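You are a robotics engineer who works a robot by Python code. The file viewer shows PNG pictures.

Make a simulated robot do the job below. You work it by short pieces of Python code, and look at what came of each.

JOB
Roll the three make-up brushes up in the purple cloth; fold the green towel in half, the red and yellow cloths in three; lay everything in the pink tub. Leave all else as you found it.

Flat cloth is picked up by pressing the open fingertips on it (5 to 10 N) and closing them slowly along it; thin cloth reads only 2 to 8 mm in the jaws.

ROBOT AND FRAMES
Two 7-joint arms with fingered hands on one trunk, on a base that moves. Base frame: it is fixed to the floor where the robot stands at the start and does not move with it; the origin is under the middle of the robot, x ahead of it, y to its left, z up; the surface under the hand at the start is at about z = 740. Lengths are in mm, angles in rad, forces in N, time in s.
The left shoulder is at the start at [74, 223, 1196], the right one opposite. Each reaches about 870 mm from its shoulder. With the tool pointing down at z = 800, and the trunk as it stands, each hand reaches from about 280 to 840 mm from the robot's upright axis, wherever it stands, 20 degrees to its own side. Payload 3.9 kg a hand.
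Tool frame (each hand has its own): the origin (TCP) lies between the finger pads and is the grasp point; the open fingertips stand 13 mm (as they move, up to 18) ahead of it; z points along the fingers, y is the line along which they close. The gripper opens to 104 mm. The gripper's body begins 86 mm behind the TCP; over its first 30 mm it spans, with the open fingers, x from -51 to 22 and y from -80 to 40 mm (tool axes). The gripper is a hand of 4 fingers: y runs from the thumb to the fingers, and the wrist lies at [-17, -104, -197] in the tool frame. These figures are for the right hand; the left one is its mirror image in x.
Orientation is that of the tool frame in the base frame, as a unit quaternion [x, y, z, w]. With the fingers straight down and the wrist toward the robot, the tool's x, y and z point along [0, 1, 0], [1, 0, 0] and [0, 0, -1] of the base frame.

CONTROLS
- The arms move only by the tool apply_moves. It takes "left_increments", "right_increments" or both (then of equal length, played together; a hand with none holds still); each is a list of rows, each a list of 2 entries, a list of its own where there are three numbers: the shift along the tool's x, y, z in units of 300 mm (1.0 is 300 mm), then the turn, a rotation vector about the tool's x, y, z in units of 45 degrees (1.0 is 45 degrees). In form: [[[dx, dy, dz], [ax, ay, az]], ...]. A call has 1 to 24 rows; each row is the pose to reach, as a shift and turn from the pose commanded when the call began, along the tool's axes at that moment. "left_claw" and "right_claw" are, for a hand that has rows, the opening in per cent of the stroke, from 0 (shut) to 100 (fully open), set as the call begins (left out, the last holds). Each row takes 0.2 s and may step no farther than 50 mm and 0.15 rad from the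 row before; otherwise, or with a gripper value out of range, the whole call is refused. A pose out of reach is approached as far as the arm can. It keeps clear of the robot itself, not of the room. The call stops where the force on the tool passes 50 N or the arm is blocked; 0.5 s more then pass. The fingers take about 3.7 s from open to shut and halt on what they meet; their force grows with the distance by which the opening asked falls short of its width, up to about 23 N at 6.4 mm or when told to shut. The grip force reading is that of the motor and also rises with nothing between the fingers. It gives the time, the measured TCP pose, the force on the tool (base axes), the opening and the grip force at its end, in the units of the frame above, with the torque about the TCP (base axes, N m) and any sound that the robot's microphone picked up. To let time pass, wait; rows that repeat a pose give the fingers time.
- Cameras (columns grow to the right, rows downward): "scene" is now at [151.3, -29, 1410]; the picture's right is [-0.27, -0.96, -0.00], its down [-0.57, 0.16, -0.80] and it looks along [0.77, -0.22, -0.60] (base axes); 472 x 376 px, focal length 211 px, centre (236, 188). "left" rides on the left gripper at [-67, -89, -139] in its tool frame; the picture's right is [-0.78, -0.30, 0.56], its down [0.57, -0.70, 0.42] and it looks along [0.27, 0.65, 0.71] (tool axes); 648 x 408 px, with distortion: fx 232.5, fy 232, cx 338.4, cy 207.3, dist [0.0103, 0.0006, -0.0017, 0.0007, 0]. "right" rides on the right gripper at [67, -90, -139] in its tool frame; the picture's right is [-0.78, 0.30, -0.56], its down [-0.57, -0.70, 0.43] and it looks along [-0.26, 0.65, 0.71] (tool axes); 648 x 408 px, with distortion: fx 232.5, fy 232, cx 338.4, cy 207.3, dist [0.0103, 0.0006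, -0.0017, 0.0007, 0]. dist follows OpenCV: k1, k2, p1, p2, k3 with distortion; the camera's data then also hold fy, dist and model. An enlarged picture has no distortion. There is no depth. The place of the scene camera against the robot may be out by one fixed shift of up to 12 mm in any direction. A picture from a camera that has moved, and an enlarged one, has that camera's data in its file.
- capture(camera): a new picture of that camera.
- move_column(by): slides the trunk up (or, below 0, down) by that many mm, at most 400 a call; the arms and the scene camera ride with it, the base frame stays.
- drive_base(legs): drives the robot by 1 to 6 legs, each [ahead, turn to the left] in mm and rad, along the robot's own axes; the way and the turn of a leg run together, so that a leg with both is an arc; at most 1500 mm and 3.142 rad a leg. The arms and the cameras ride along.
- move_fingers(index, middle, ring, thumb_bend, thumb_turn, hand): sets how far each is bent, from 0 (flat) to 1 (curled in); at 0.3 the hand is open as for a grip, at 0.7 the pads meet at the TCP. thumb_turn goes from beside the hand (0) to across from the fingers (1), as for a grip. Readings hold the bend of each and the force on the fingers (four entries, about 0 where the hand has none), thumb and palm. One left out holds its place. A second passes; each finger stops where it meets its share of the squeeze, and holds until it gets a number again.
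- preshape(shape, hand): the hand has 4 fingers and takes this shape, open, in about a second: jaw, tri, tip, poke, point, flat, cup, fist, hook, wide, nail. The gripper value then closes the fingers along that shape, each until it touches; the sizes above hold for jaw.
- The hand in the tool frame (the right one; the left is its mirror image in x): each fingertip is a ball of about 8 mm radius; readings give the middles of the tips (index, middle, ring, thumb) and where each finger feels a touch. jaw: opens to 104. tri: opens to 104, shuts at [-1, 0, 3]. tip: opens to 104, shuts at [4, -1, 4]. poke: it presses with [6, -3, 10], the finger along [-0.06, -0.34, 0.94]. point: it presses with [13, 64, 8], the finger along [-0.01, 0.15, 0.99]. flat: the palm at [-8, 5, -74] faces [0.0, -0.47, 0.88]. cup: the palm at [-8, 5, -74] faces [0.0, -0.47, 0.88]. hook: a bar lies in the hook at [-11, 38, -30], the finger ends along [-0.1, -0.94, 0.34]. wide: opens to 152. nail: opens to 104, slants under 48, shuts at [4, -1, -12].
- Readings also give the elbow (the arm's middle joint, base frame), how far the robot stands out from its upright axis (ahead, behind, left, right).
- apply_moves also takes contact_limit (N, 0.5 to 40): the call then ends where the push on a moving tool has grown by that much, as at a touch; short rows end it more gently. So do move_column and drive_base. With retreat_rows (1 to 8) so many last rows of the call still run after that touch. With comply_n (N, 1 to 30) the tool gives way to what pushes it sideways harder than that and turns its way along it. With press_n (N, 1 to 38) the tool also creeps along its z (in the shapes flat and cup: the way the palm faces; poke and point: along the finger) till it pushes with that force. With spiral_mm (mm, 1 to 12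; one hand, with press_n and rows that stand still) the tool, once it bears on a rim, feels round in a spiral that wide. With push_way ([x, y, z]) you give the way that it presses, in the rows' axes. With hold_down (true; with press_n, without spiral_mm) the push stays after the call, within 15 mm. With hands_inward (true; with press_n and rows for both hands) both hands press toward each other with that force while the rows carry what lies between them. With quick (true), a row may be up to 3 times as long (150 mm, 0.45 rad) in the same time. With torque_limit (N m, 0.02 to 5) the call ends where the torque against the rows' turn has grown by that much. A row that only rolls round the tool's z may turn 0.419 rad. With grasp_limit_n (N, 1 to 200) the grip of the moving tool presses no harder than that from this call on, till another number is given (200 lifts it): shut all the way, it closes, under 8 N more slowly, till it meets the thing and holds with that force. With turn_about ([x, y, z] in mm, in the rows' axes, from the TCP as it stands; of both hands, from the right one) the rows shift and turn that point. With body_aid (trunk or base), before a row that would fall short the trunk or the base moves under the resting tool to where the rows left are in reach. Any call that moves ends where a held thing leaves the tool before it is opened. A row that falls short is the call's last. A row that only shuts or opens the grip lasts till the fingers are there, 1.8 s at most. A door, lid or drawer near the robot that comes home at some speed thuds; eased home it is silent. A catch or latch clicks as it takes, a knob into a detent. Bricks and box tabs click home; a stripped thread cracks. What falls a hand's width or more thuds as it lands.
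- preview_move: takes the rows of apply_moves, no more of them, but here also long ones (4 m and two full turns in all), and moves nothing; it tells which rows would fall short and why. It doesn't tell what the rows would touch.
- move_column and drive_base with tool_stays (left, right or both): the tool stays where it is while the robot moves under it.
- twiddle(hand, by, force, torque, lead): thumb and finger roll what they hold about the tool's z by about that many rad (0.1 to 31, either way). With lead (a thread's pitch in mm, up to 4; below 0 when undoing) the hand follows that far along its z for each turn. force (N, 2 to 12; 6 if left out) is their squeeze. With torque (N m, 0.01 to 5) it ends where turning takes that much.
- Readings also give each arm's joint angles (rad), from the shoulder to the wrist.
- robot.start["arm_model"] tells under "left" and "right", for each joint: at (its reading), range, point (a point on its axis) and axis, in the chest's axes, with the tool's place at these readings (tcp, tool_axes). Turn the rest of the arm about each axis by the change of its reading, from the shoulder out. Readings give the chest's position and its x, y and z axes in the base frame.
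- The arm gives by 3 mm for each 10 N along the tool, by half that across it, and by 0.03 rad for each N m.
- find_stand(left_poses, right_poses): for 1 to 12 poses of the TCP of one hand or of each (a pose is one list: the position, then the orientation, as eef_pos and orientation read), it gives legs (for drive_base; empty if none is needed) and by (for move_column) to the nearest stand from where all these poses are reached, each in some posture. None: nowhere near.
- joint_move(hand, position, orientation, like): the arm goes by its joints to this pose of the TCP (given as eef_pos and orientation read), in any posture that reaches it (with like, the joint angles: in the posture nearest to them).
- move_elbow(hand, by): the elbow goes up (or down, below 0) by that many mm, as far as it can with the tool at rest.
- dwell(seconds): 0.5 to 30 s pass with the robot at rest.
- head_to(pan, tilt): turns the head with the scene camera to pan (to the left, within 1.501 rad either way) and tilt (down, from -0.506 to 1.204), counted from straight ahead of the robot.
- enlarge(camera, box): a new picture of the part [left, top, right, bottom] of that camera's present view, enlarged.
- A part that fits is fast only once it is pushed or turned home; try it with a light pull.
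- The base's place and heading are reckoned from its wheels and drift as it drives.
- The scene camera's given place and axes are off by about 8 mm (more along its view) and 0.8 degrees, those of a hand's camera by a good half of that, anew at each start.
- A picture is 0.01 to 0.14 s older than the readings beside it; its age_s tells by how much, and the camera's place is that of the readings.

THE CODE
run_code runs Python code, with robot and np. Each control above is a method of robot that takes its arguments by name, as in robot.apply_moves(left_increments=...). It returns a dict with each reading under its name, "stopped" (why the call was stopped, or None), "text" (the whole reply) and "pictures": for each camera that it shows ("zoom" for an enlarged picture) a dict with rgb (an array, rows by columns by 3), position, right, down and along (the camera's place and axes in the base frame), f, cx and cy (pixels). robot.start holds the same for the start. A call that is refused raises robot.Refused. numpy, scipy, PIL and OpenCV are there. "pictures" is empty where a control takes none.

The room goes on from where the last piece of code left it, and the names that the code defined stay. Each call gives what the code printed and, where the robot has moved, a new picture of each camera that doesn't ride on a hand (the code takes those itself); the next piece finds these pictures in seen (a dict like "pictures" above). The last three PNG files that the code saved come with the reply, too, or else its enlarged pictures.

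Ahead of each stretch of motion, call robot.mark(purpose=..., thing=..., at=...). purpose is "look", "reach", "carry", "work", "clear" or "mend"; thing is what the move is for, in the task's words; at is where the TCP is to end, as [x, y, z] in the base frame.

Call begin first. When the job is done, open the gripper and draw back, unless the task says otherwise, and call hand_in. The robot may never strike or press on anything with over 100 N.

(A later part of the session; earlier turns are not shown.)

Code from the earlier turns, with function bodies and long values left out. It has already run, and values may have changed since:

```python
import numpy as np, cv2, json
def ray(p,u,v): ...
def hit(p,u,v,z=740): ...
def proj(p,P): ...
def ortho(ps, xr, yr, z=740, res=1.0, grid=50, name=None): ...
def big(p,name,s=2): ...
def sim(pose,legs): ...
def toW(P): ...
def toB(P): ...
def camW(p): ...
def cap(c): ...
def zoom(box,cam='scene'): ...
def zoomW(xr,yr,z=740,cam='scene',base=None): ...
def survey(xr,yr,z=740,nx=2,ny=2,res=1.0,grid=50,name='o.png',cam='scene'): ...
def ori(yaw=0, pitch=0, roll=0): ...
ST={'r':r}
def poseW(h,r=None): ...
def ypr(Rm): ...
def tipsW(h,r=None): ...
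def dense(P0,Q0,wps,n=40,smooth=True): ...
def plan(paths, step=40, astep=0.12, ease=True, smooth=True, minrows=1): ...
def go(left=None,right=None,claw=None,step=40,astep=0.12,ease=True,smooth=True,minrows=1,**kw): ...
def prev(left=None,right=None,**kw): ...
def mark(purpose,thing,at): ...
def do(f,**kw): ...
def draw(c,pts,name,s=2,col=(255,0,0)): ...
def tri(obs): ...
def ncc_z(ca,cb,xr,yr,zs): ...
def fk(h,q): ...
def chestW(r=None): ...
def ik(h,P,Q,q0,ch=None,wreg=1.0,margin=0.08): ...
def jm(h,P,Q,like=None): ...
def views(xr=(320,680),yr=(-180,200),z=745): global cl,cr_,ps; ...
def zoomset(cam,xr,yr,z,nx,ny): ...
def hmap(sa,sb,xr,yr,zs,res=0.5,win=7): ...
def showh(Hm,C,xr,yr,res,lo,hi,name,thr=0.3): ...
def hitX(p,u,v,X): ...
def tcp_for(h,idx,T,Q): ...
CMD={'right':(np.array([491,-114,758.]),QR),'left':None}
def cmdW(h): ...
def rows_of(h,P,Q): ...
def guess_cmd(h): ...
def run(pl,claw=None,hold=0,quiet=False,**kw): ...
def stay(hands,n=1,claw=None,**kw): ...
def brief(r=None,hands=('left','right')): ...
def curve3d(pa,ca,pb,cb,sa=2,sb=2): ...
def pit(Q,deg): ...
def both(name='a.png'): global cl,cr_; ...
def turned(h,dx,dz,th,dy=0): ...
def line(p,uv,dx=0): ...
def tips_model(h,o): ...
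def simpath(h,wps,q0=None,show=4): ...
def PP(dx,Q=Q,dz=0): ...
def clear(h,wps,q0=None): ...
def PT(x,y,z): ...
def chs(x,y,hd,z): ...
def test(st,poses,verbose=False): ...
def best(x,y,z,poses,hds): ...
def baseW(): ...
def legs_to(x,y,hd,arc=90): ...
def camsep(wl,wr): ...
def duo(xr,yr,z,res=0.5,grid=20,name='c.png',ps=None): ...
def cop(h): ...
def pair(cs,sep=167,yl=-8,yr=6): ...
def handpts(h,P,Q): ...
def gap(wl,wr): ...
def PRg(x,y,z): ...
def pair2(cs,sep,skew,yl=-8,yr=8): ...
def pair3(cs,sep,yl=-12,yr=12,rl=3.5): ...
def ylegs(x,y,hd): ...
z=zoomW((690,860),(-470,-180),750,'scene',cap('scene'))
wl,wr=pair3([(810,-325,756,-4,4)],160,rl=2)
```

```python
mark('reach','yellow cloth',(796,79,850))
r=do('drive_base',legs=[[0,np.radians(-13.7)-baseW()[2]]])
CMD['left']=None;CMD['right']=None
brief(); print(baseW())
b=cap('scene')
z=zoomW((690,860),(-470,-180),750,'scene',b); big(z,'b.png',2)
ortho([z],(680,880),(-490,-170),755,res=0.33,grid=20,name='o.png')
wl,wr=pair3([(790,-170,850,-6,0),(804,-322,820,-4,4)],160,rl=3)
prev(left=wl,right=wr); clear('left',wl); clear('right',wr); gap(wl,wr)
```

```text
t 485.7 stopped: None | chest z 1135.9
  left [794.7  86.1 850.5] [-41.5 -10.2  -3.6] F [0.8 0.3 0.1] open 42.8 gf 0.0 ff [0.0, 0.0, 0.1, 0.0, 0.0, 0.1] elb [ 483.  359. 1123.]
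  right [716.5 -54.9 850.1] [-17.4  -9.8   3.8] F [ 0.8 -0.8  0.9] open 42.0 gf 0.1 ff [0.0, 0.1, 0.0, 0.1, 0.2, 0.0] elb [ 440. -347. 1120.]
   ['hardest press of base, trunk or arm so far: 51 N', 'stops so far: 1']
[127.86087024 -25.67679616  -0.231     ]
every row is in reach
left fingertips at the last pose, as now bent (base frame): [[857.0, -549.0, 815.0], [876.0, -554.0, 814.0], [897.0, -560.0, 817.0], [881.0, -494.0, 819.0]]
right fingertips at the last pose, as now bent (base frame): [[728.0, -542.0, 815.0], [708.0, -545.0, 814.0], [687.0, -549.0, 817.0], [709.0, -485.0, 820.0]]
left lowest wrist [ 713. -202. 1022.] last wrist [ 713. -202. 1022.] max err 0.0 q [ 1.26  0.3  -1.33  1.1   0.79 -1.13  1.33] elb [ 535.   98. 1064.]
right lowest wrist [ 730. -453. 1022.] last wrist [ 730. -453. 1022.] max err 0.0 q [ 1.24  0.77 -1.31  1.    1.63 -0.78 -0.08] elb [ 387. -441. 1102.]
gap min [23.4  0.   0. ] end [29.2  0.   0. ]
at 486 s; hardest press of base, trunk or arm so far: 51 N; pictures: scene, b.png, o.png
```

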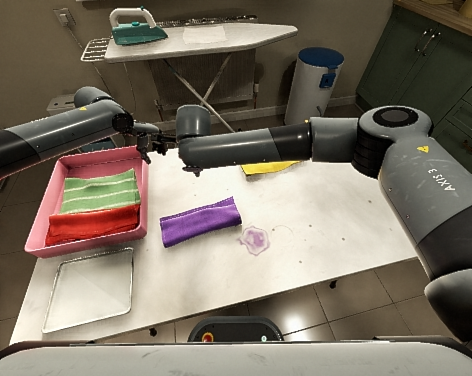

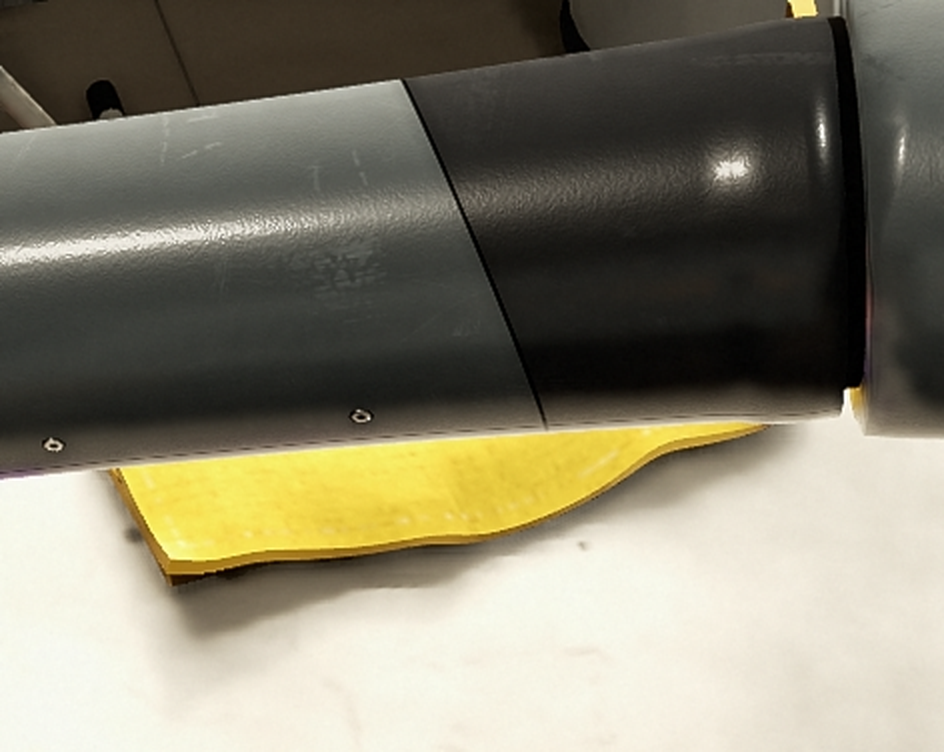

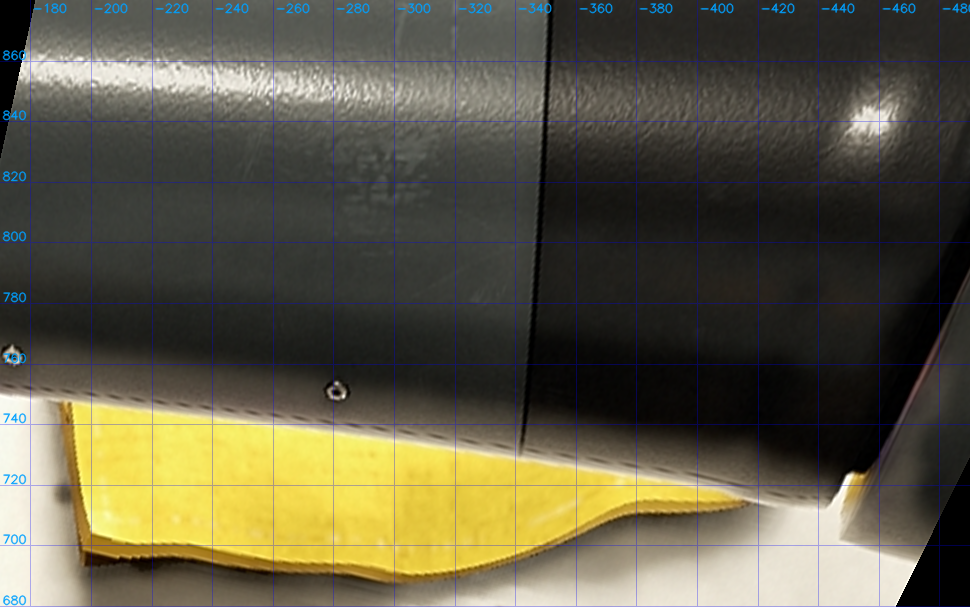

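```python
wl,wr=pair3([(785,-150,850,-7,-10),(798,-280,836,-5,1),(800,-322,818,-4,4)],160,rl=3)
gap(wl,wr)
mark('reach','yellow cloth',wl[-1][0])
r=go(left=wl,right=wr,step=35)
z=zoomW((690,860),(-470,-180),750,'scene',cap('scene')); big(z,'b.png',2)
duo((680,880),(-485,-165),758,res=0.36); both()
```

```text
gap min [26.3  0.   0. ] end [29.2  0.   0. ]
t 489.2 stopped: None | chest z 1136.2
  left [ 795.1 -242.2  817.8] [-7.9 -3.8 -2.9] F [0.6 0.3 0.2] open 42.8 gf 0.0 ff [0.1, 0.1, 0.0, 0.0, 0.1, 0.0] elb [ 535.  100. 1064.]
  right [ 806.  -401.   819.5] [15.9 -4.3  2.9] F [ 0.9 -0.6  0.1] open 42.0 gf 0.0 ff [0.0, 0.0, 0.1, 0.0, 0.1, 0.0] elb [ 385. -445. 1107.]
   ['hardest press of base, trunk or arm so far: 51 N', 'stops so far: 1']
at 489 s; hardest press of base, trunk or arm so far: 51 N; pictures: scene, b.png, c.png, a.png
```

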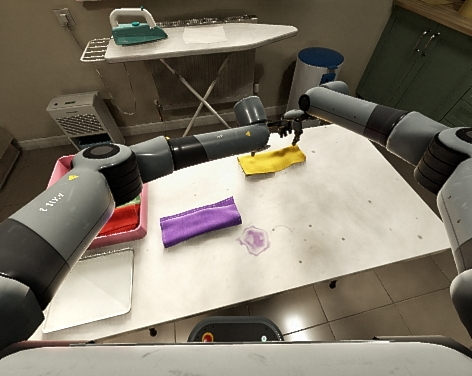

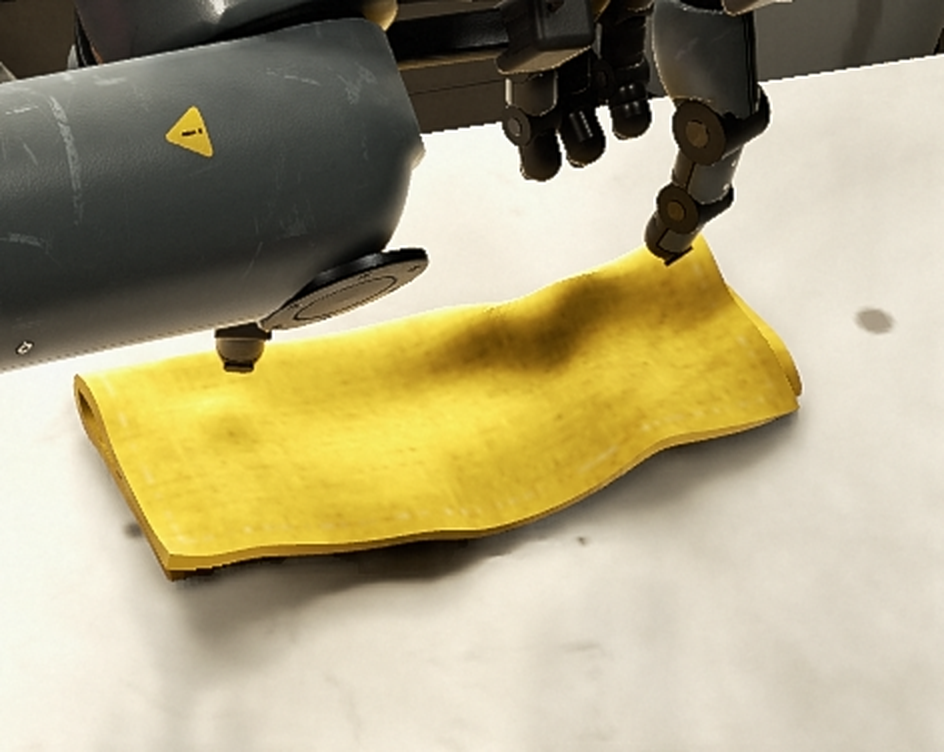

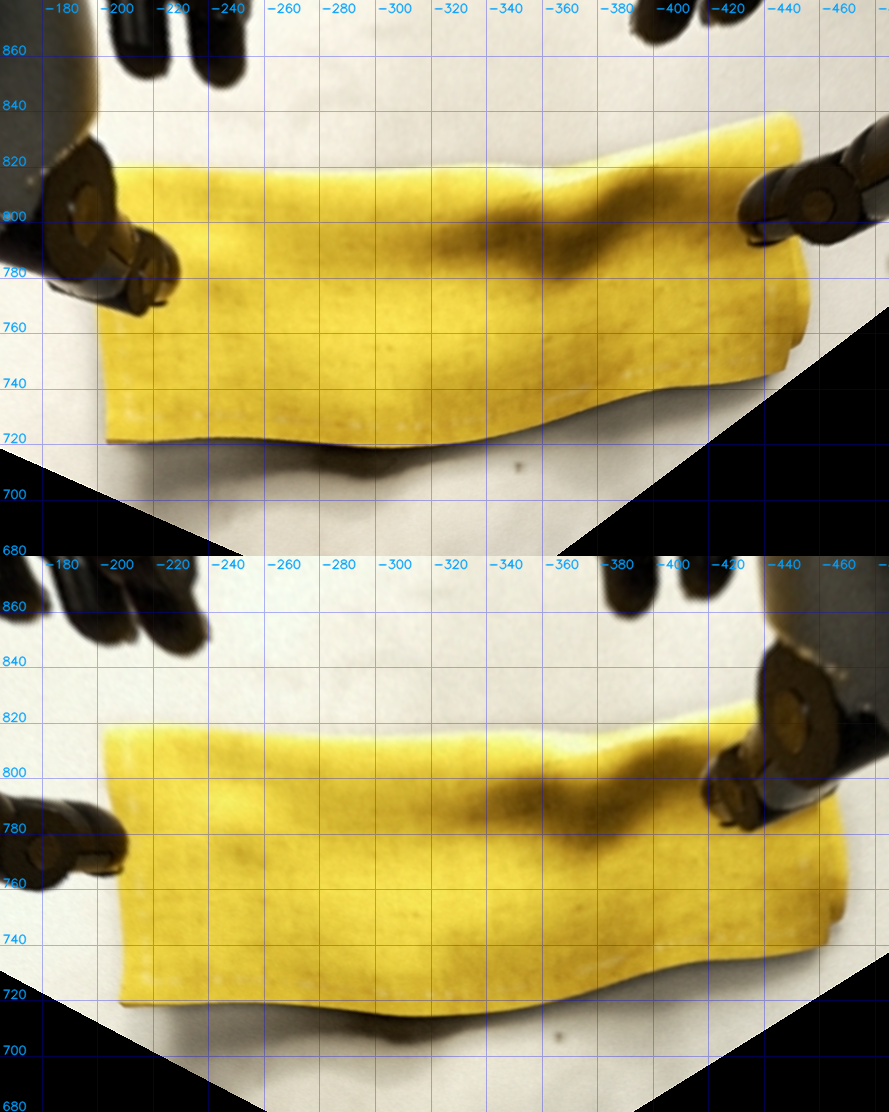

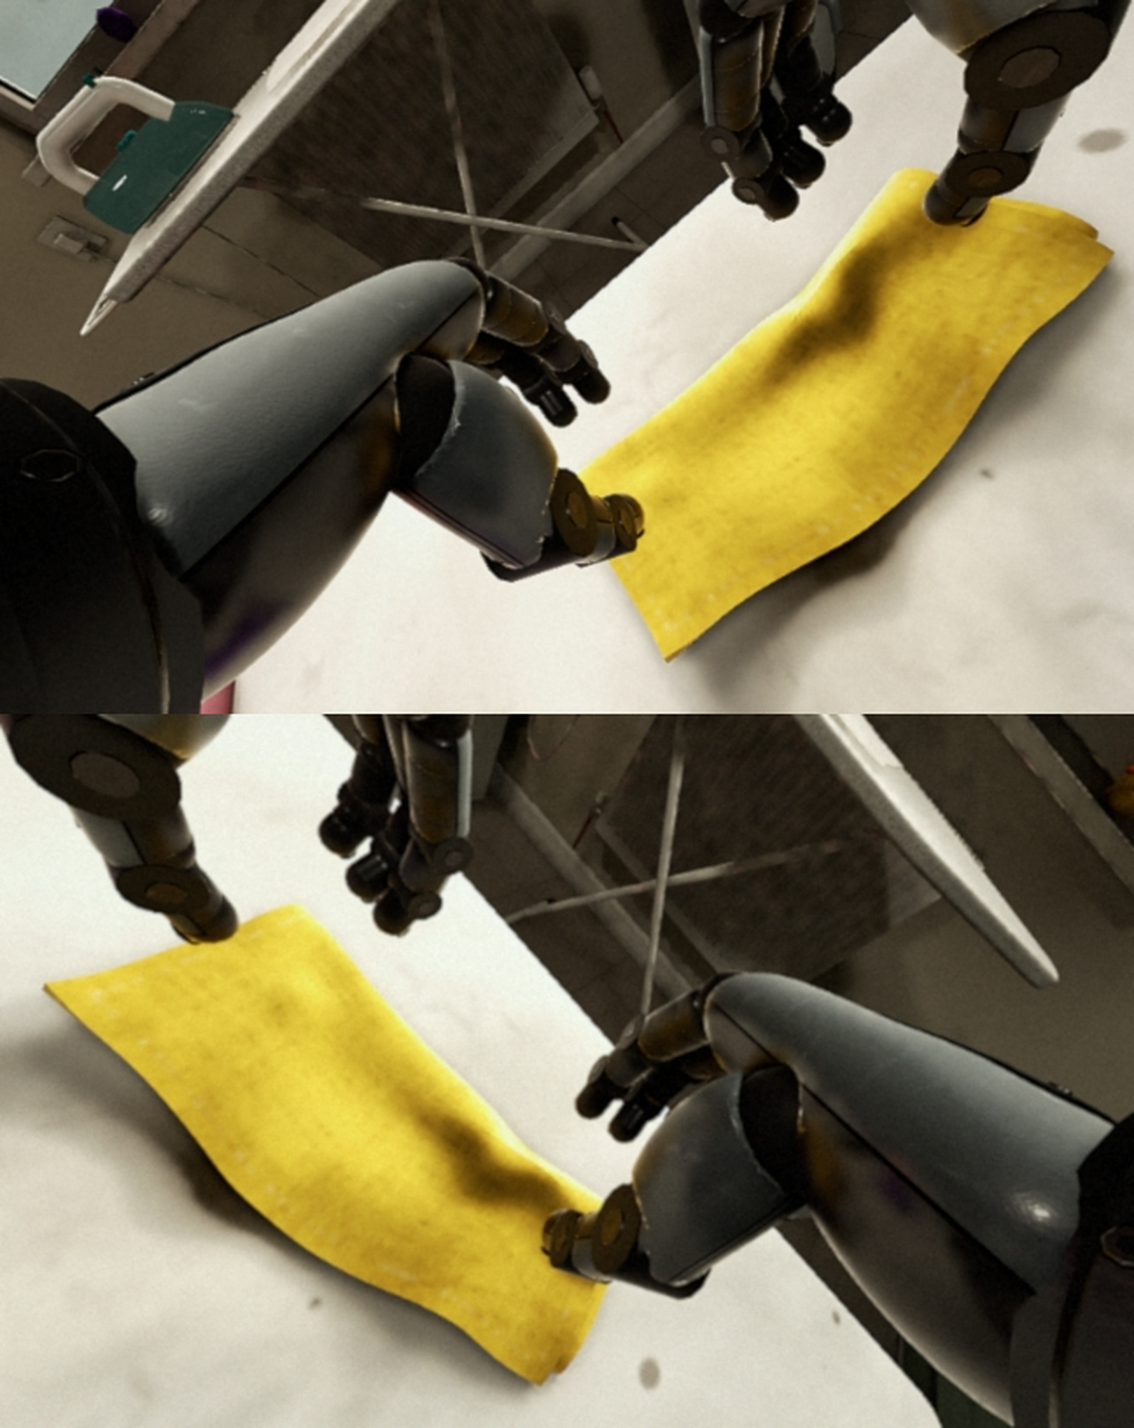

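```python
wl=[(np.array([801,-251,764.]),ori(-8,-5,-2))]
wr=[(np.array([806,-411,764.]),ori(14,-5,2))]
gap(wl,wr); prev(left=wl,right=wr)
mark('reach','yellow cloth',(801,-251,757))
r=go(left=wl,right=wr,step=18)
r=stay(('left','right'),8,press_n=7)
print(tipsW('left').round(1),tipsW('right').round(1))
both()
```

```text
gap min [20.3  0.   0. ] end [20.3  0.   0. ]
every row is in reach
left fingertips at the last pose, as now bent (base frame): [[848.0, -549.0, 758.0], [867.0, -554.0, 757.0], [888.0, -560.0, 761.0], [872.0, -495.0, 764.0]]
right fingertips at the last pose, as now bent (base frame): [[717.0, -537.0, 757.0], [697.0, -540.0, 757.0], [676.0, -543.0, 760.0], [701.0, -480.0, 763.0]]
t 490.7 stopped: None | chest z 1136.2
  left [ 800.7 -251.1  764.2] [-7.9 -5.5 -2.2] F [0.9 0.2 0.2] open 42.8 gf 0.1 ff [0.0, 0.1, 0.0, 0.0, 0.0, 0.0] elb [ 515.   61. 1044.]
  right [ 806.  -410.5  763.5] [14.3 -4.9  2. ] F [ 0.8 -1.2  0.7] open 42.0 gf 0.0 ff [0.0, 0.1, 0.0, 0.0, 0.1, 0.0] elb [ 393. -424. 1076.]
   ['hardest press of base, trunk or arm so far: 51 N', 'stops so far: 1']
t 492.8 stopped: None | chest z 1136.1
  left [ 799.2 -251.4  755.8] [-7.9 -5.5 -2.2] F [2.1 0.4 6.8] open 41.9 gf 0.0 ff [0.1, 0.1, 0.0, 0.0, 0.0, 0.0] elb [ 512.   57. 1040.]
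  right [ 805.1 -410.6  758.1] [14.3 -5.   1.9] F [ 1.2 -0.7  5.1] open 42.7 gf 0.0 ff [0.0, 0.0, 0.1, 0.0, 0.0, 0.1] elb [ 395. -419. 1073.]
   ['hardest press of base, trunk or arm so far: 51 N', 'stops so far: 1']
[[ 826.2 -264.3  749.3]
 [ 829.1 -245.4  747.5]
 [ 832.4 -224.2  751.3]
 [ 770.6 -247.9  755.4]] [[ 830.9 -395.5  751.7]
 [ 835.5 -413.4  751.9]
 [ 841.4 -434.7  755. ]
 [ 776.5 -417.8  757.5]]
at 493 s; hardest press of base, trunk or arm so far: 51 N; pictures: scene, a.png
```

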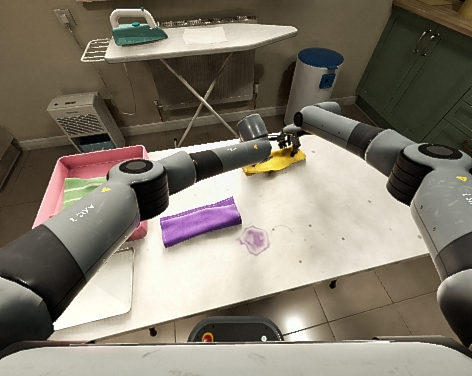

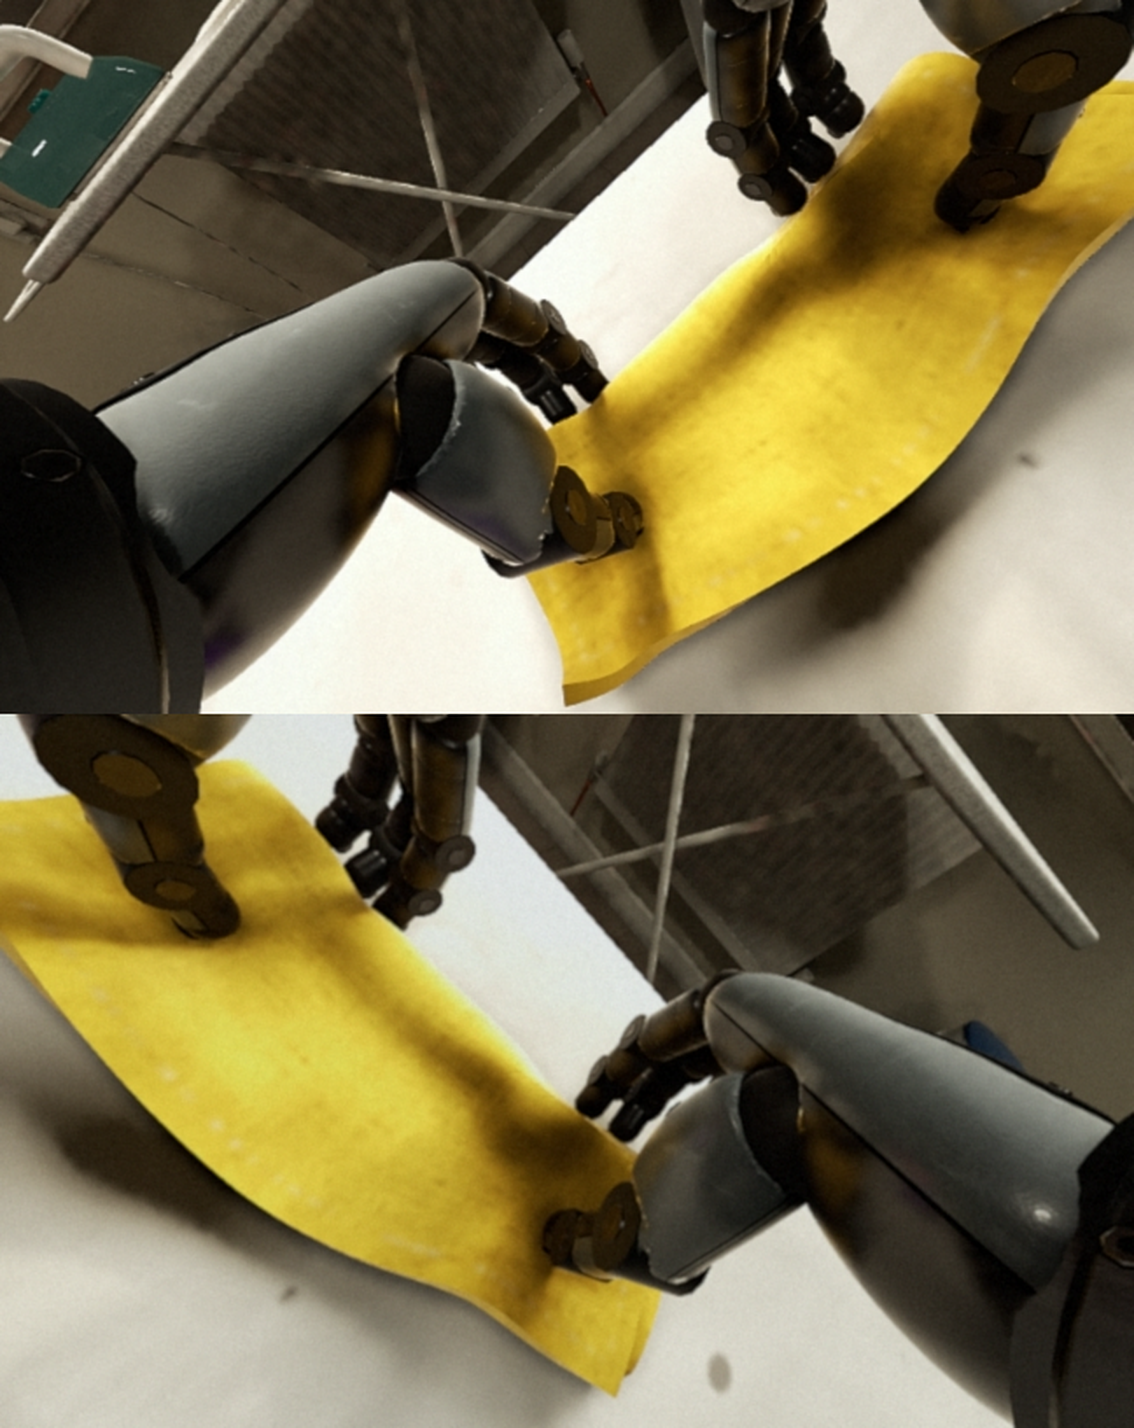

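```python
mark('work','yellow cloth',(800,-251,756))
r=stay(('left','right'),1,claw=20,press_n=7,grasp_limit_n=18)
r=stay(('left','right'),1,claw=0,press_n=6,grasp_limit_n=18)
both('c.png')
Pl,Ql=poseW('left');Pr,Qr=poseW('right')
mark('carry','yellow cloth',Pl+[-8,0,55])
r=go(left=[(Pl+[-8,0,55],Ql)],right=[(Pr+[-8,0,53],Qr)],step=13)
z=zoomW((690,860),(-470,-180),770,'scene',cap('scene')); big(z,'b.png',2)
both()
```

```text
t 493.9 stopped: None | chest z 1136.2
  left [ 797.9 -252.1  755.4] [-8.  -5.3 -2.4] F [ 0.1 -0.9  5.5] open 21.9 gf 15.8 ff [0.1, 0.0, 0.0, 0.0, 0.1, 0.0] elb [ 512.   57. 1039.]
  right [ 805.  -409.7  756.8] [14.3 -4.9  1.9] F [ 0.2 -0.7  5.4] open 23.4 gf 18.2 ff [0.0, 0.0, 0.1, 0.0, 0.1, 0.0] elb [ 395. -418. 1072.]
   ['hardest press of base, trunk or arm so far: 51 N', 'stops so far: 1']
t 494.7 stopped: None | chest z 1136.2
  left [ 798.6 -252.4  755.7] [-8.2 -5.2 -2.1] F [-0.5 -0.8  6.8] open 17.9 gf 18.2 ff [0.0, 0.1, 0.0, 0.0, 0.1, 0.0] elb [ 511.   56. 1040.]
  right [ 805.3 -409.6  757.6] [14.3 -4.8  2. ] F [1.  0.3 6.2] open 15.2 gf 18.4 ff [0.1, 0.0, 0.1, 0.0, 0.1, 0.1] elb [ 395. -419. 1072.]
   ['hardest press of base, trunk or arm so far: 51 N', 'stops so far: 1']
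t 496.4 stopped: None | chest z 1136.2
  left [ 791.7 -251.9  808.8] [-8.  -5.2 -1.8] F [ 0.8 -2.2 -0.1] open 12.3 gf 18.0 ff [0.0, 0.0, 0.0, 0.0, 0.0, 0.1] elb [ 528.   81. 1057.]
  right [ 797.5 -410.5  807.7] [14.2 -4.9  2. ] F [0.9 1.8 0.3] open 7.9 gf 18.1 ff [0.0, 0.1, 0.0, 0.0, 0.1, 0.0] elb [ 377. -452. 1099.]
   ['hardest press of base, trunk or arm so far: 51 N', 'stops so far: 1']
at 496 s; hardest press of base, trunk or arm so far: 51 N; pictures: scene, c.png, b.png, a.png
```

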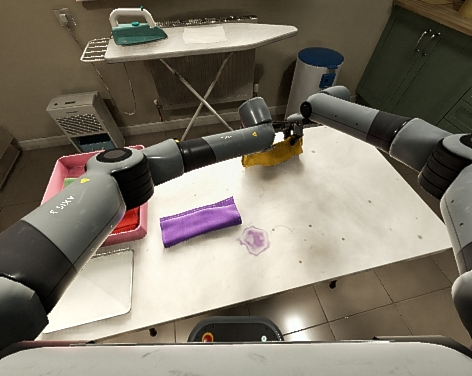

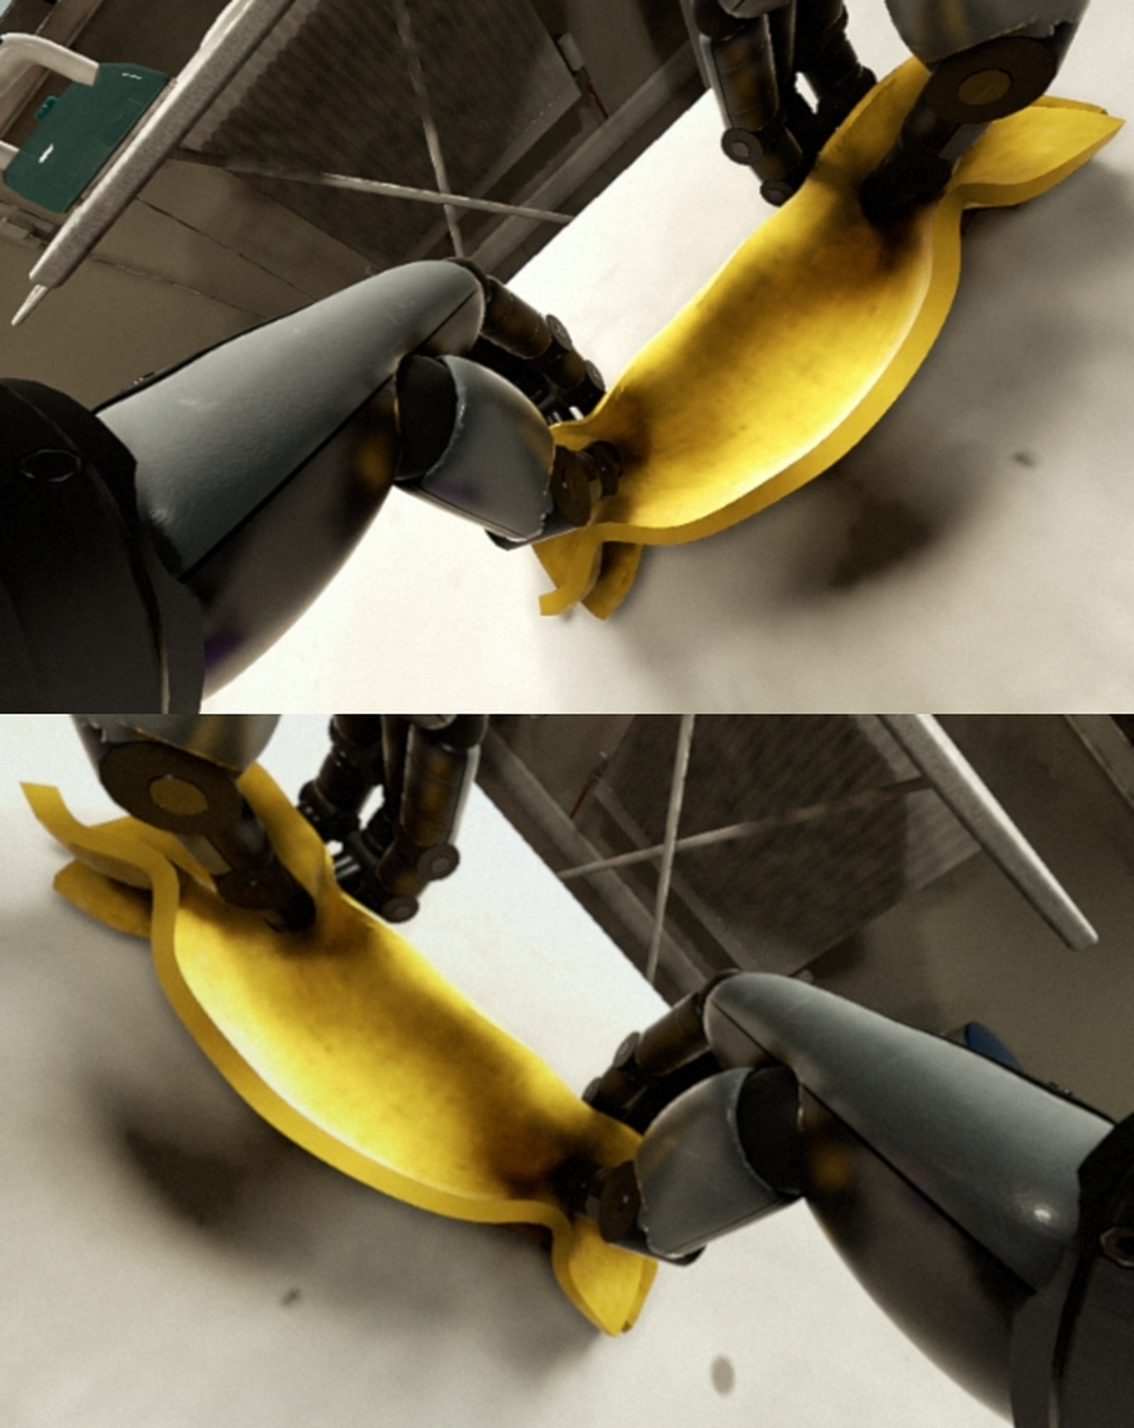

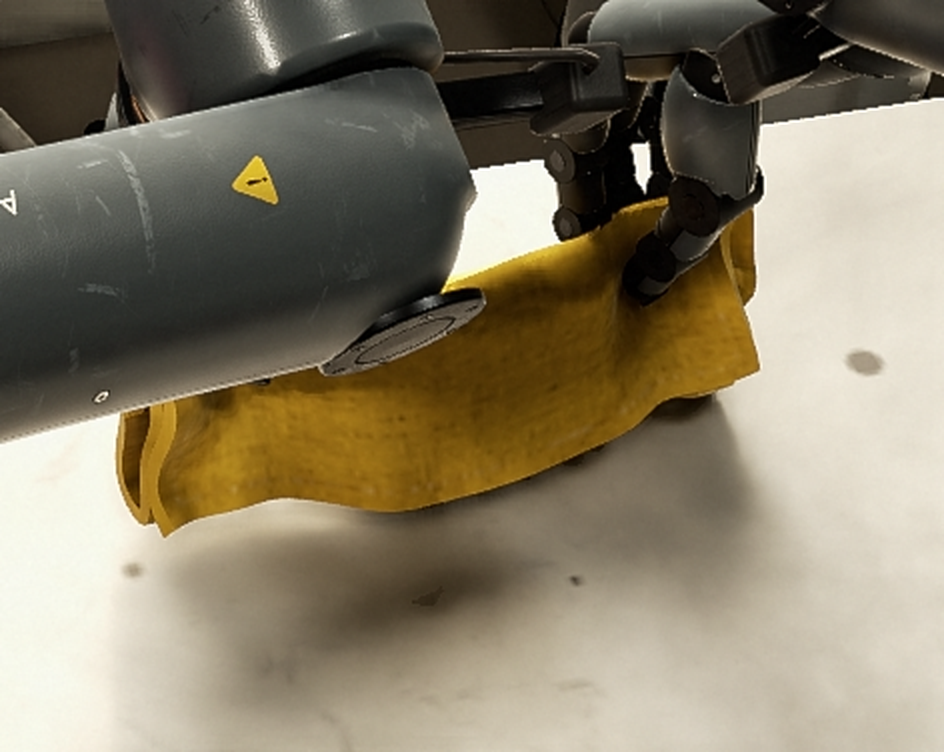

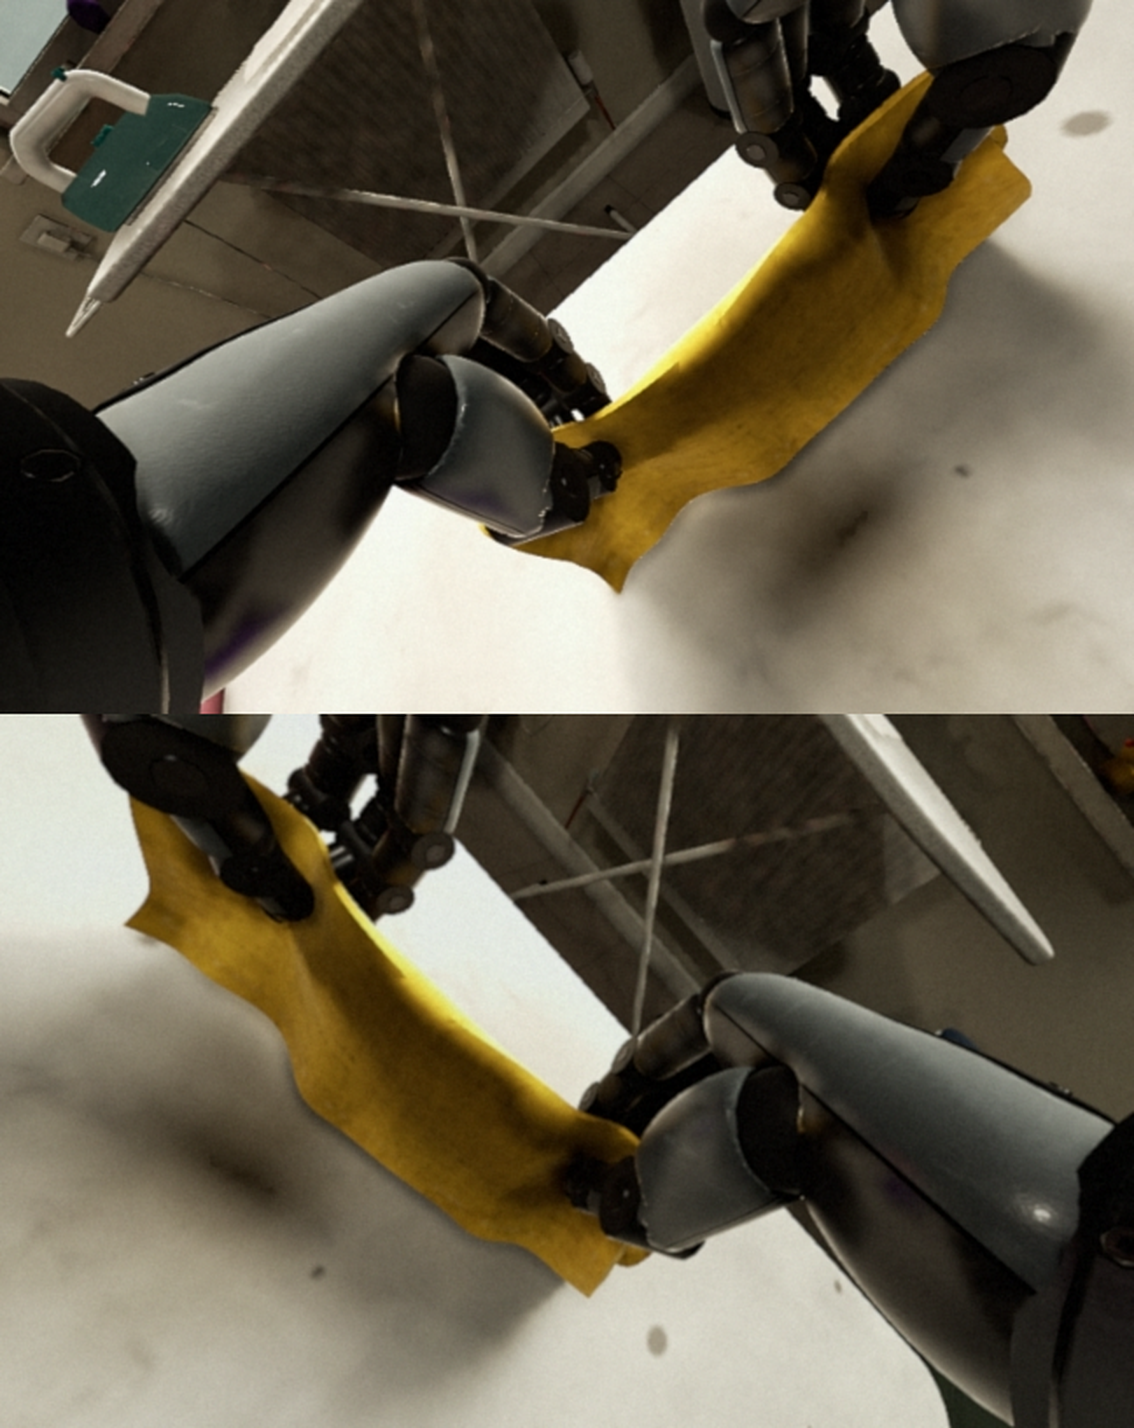

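```python
wl,wr=pair3([(788,-325,870,-5,2),(780,-250,938,-5,-4),(795,-110,960,-5,-17),(810,-15,962,-5,-25)],159,yl=-11,yr=11,rl=3)
gap(wl,wr); prev(left=wl,right=wr); clear('left',wl); clear('right',wr)
```

```text
gap min [20.3  0.   0. ] end [24.3  0.   0. ]
every row is in reach
left fingertips at the last pose, as now bent (base frame): [[1151.0, -608.0, 955.0], [1165.0, -621.0, 955.0], [1182.0, -630.0, 957.0], [1170.0, -598.0, 961.0]]
right fingertips at the last pose, as now bent (base frame): [[1032.0, -534.0, 954.0], [1014.0, -527.0, 953.0], [998.0, -515.0, 956.0], [1032.0, -514.0, 959.0]]
left lowest wrist [ 707. -215. 1031.] last wrist [ 789.  130. 1166.] max err 0.0 q [ 1.07  1.14 -0.89  1.59  1.39 -1.13  0.28] elb [ 503.  332. 1124.]
right lowest wrist [ 717. -455. 1030.] last wrist [ 685.  -93. 1166.] max err 0.0 q [ 1.59  0.49 -1.41  1.47  1.11 -1.27  1.42] elb [ 442. -348. 1173.]
at 496 s; hardest press of base, trunk or arm so far: 51 N; pictures: scene
```

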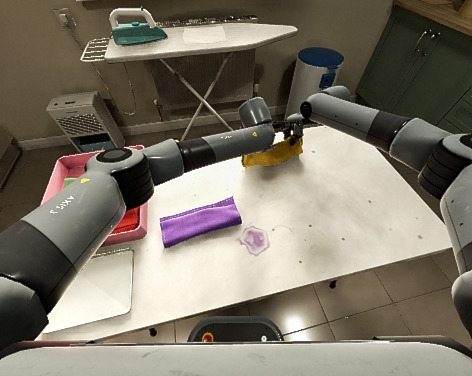

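```python
mark('carry','yellow cloth',wl[-1][0])
r=go(left=wl,right=wr,step=26)
z=zoomW((720,900),(-170,140),890,'scene',cap('scene')); big(z,'b.png',2)
both()
```

```text
t 500.3 stopped: None | chest z 1134.2
  left [842.3  56.1 960.4] [-36.   -4.9  -3.3] F [-1.9 -4.5 -0.2] open 10.2 gf 18.4 ff [0.1, 0.0, 0.1, 0.0, 0.0, 0.0] elb [ 502.  334. 1127.]
  right [777.5 -87.  960. ] [-14.   -5.    3.3] F [3.5 3.8 0.7] open 5.6 gf 18.1 ff [0.1, 0.1, 0.0, 0.0, 0.1, 0.0] elb [ 441. -347. 1176.]
   ['hardest press of base, trunk or arm so far: 51 N', 'stops so far: 1']
at 501 s; hardest press of base, trunk or arm so far: 51 N; pictures: scene, b.png, a.png
```

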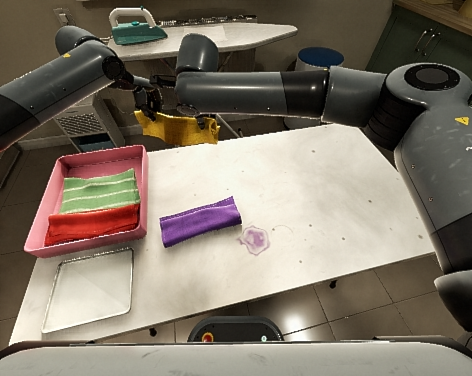

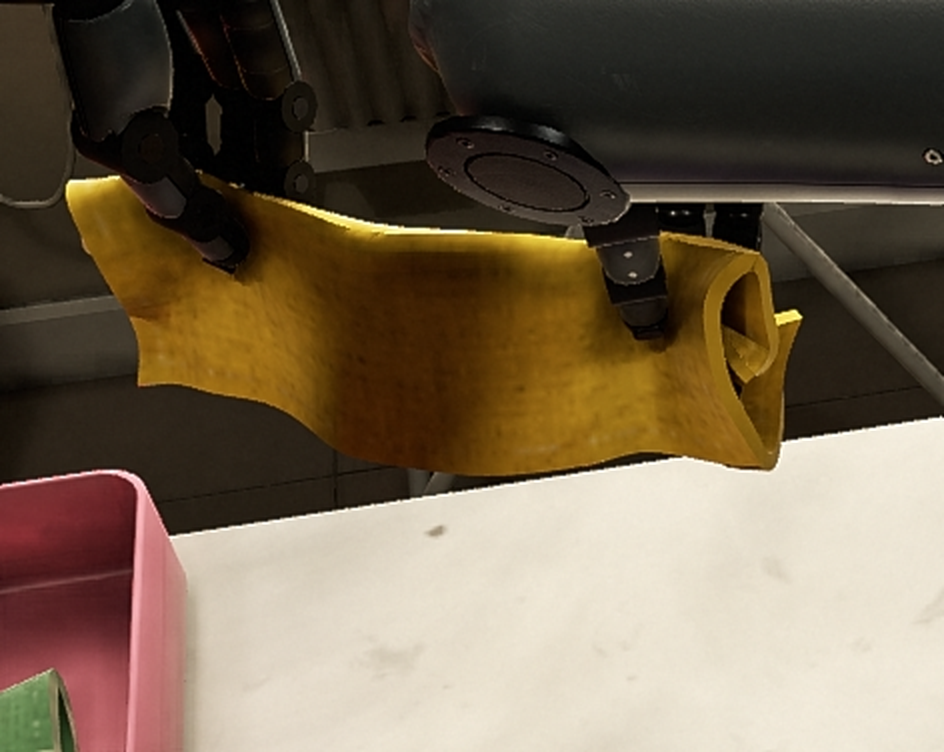

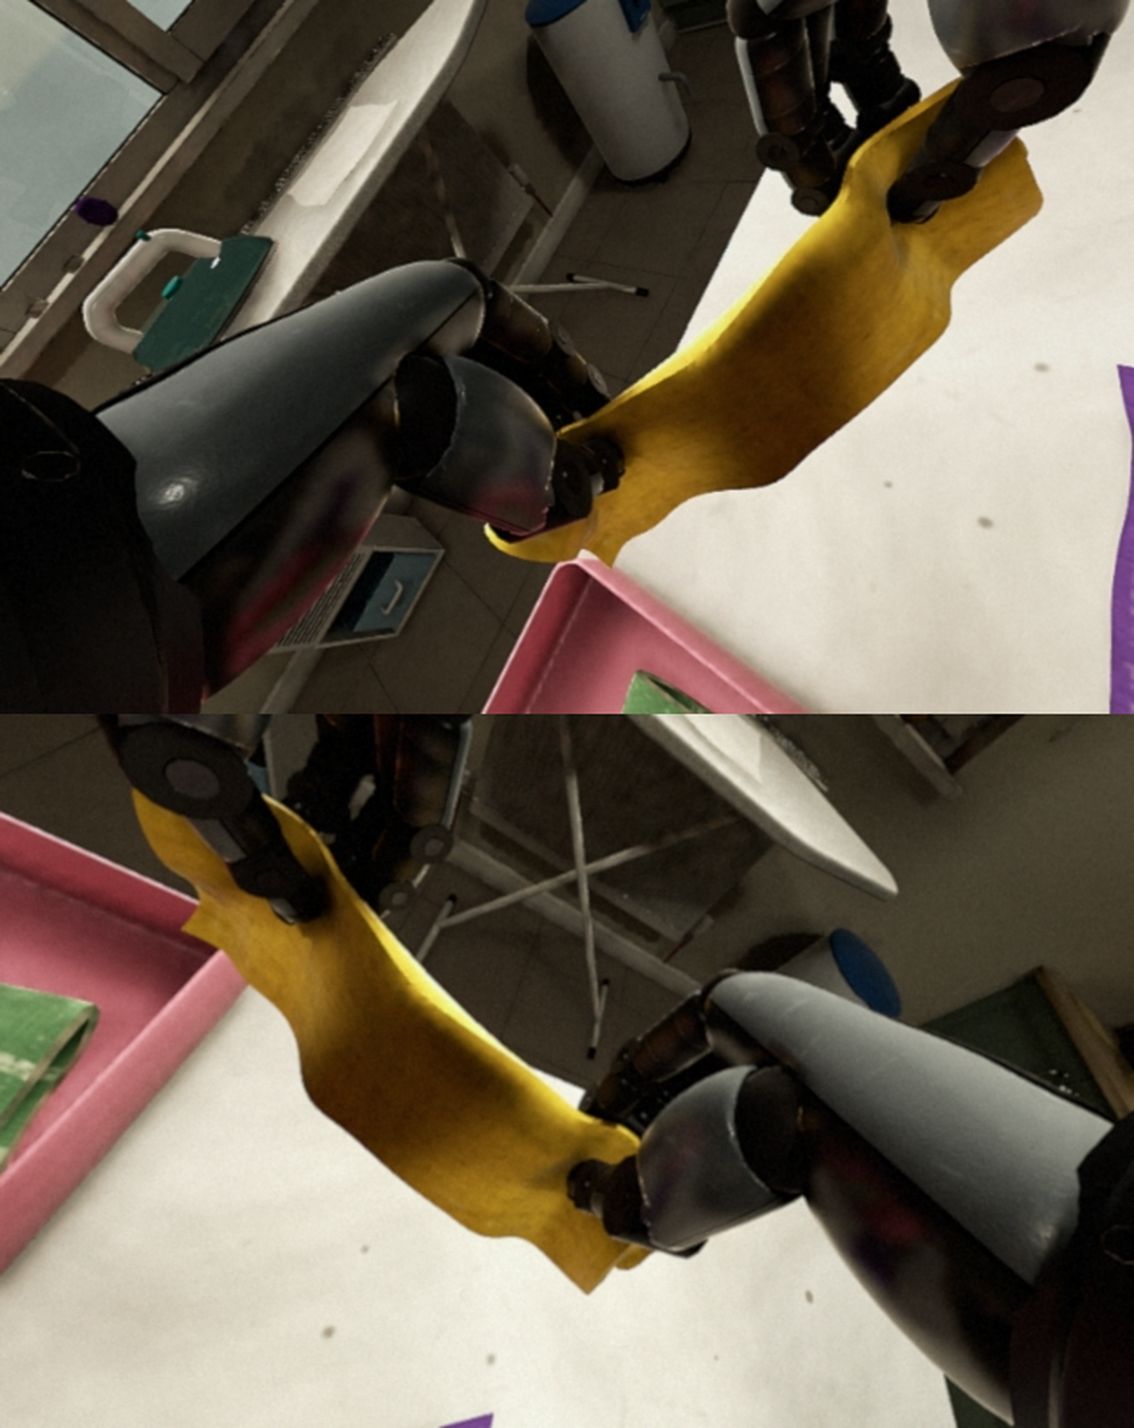

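```python
mark('carry','yellow cloth',(735,365,960))
r=do('drive_base',legs=[[0,np.radians(12.8)-baseW()[2]]])
CMD['left']=None;CMD['right']=None
brief(); print(baseW())
z=zoomW((640,820),(130,450),890,'scene',cap('scene')); big(z,'b.png',2)
duo((540,940),(120,460),760,res=0.6)
both()
```

```text
t 503.0 stopped: None | chest z 1134.1
  left [734.5 361.2 960.5] [-10.1  -5.   -3.3] F [ 0.2 -3.9 -0.4] open 10.1 gf 17.7 ff [0.0, 0.1, 0.0, 0.0, 0.0, 0.1] elb [ 307.  460. 1127.]
  right [739.3 204.1 960.1] [11.9 -4.9  3.1] F [0.9 4.3 0.4] open 5.8 gf 18.3 ff [0.1, 0.0, 0.1, 0.0, 0.0, 0.0] elb [ 550. -176. 1176.]
   ['hardest press of base, trunk or arm so far: 51 N', 'stops so far: 1']
[124.56050388 -25.87065661   0.221     ]
at 503 s; hardest press of base, trunk or arm so far: 51 N; pictures: scene, b.png, c.png, a.png
```

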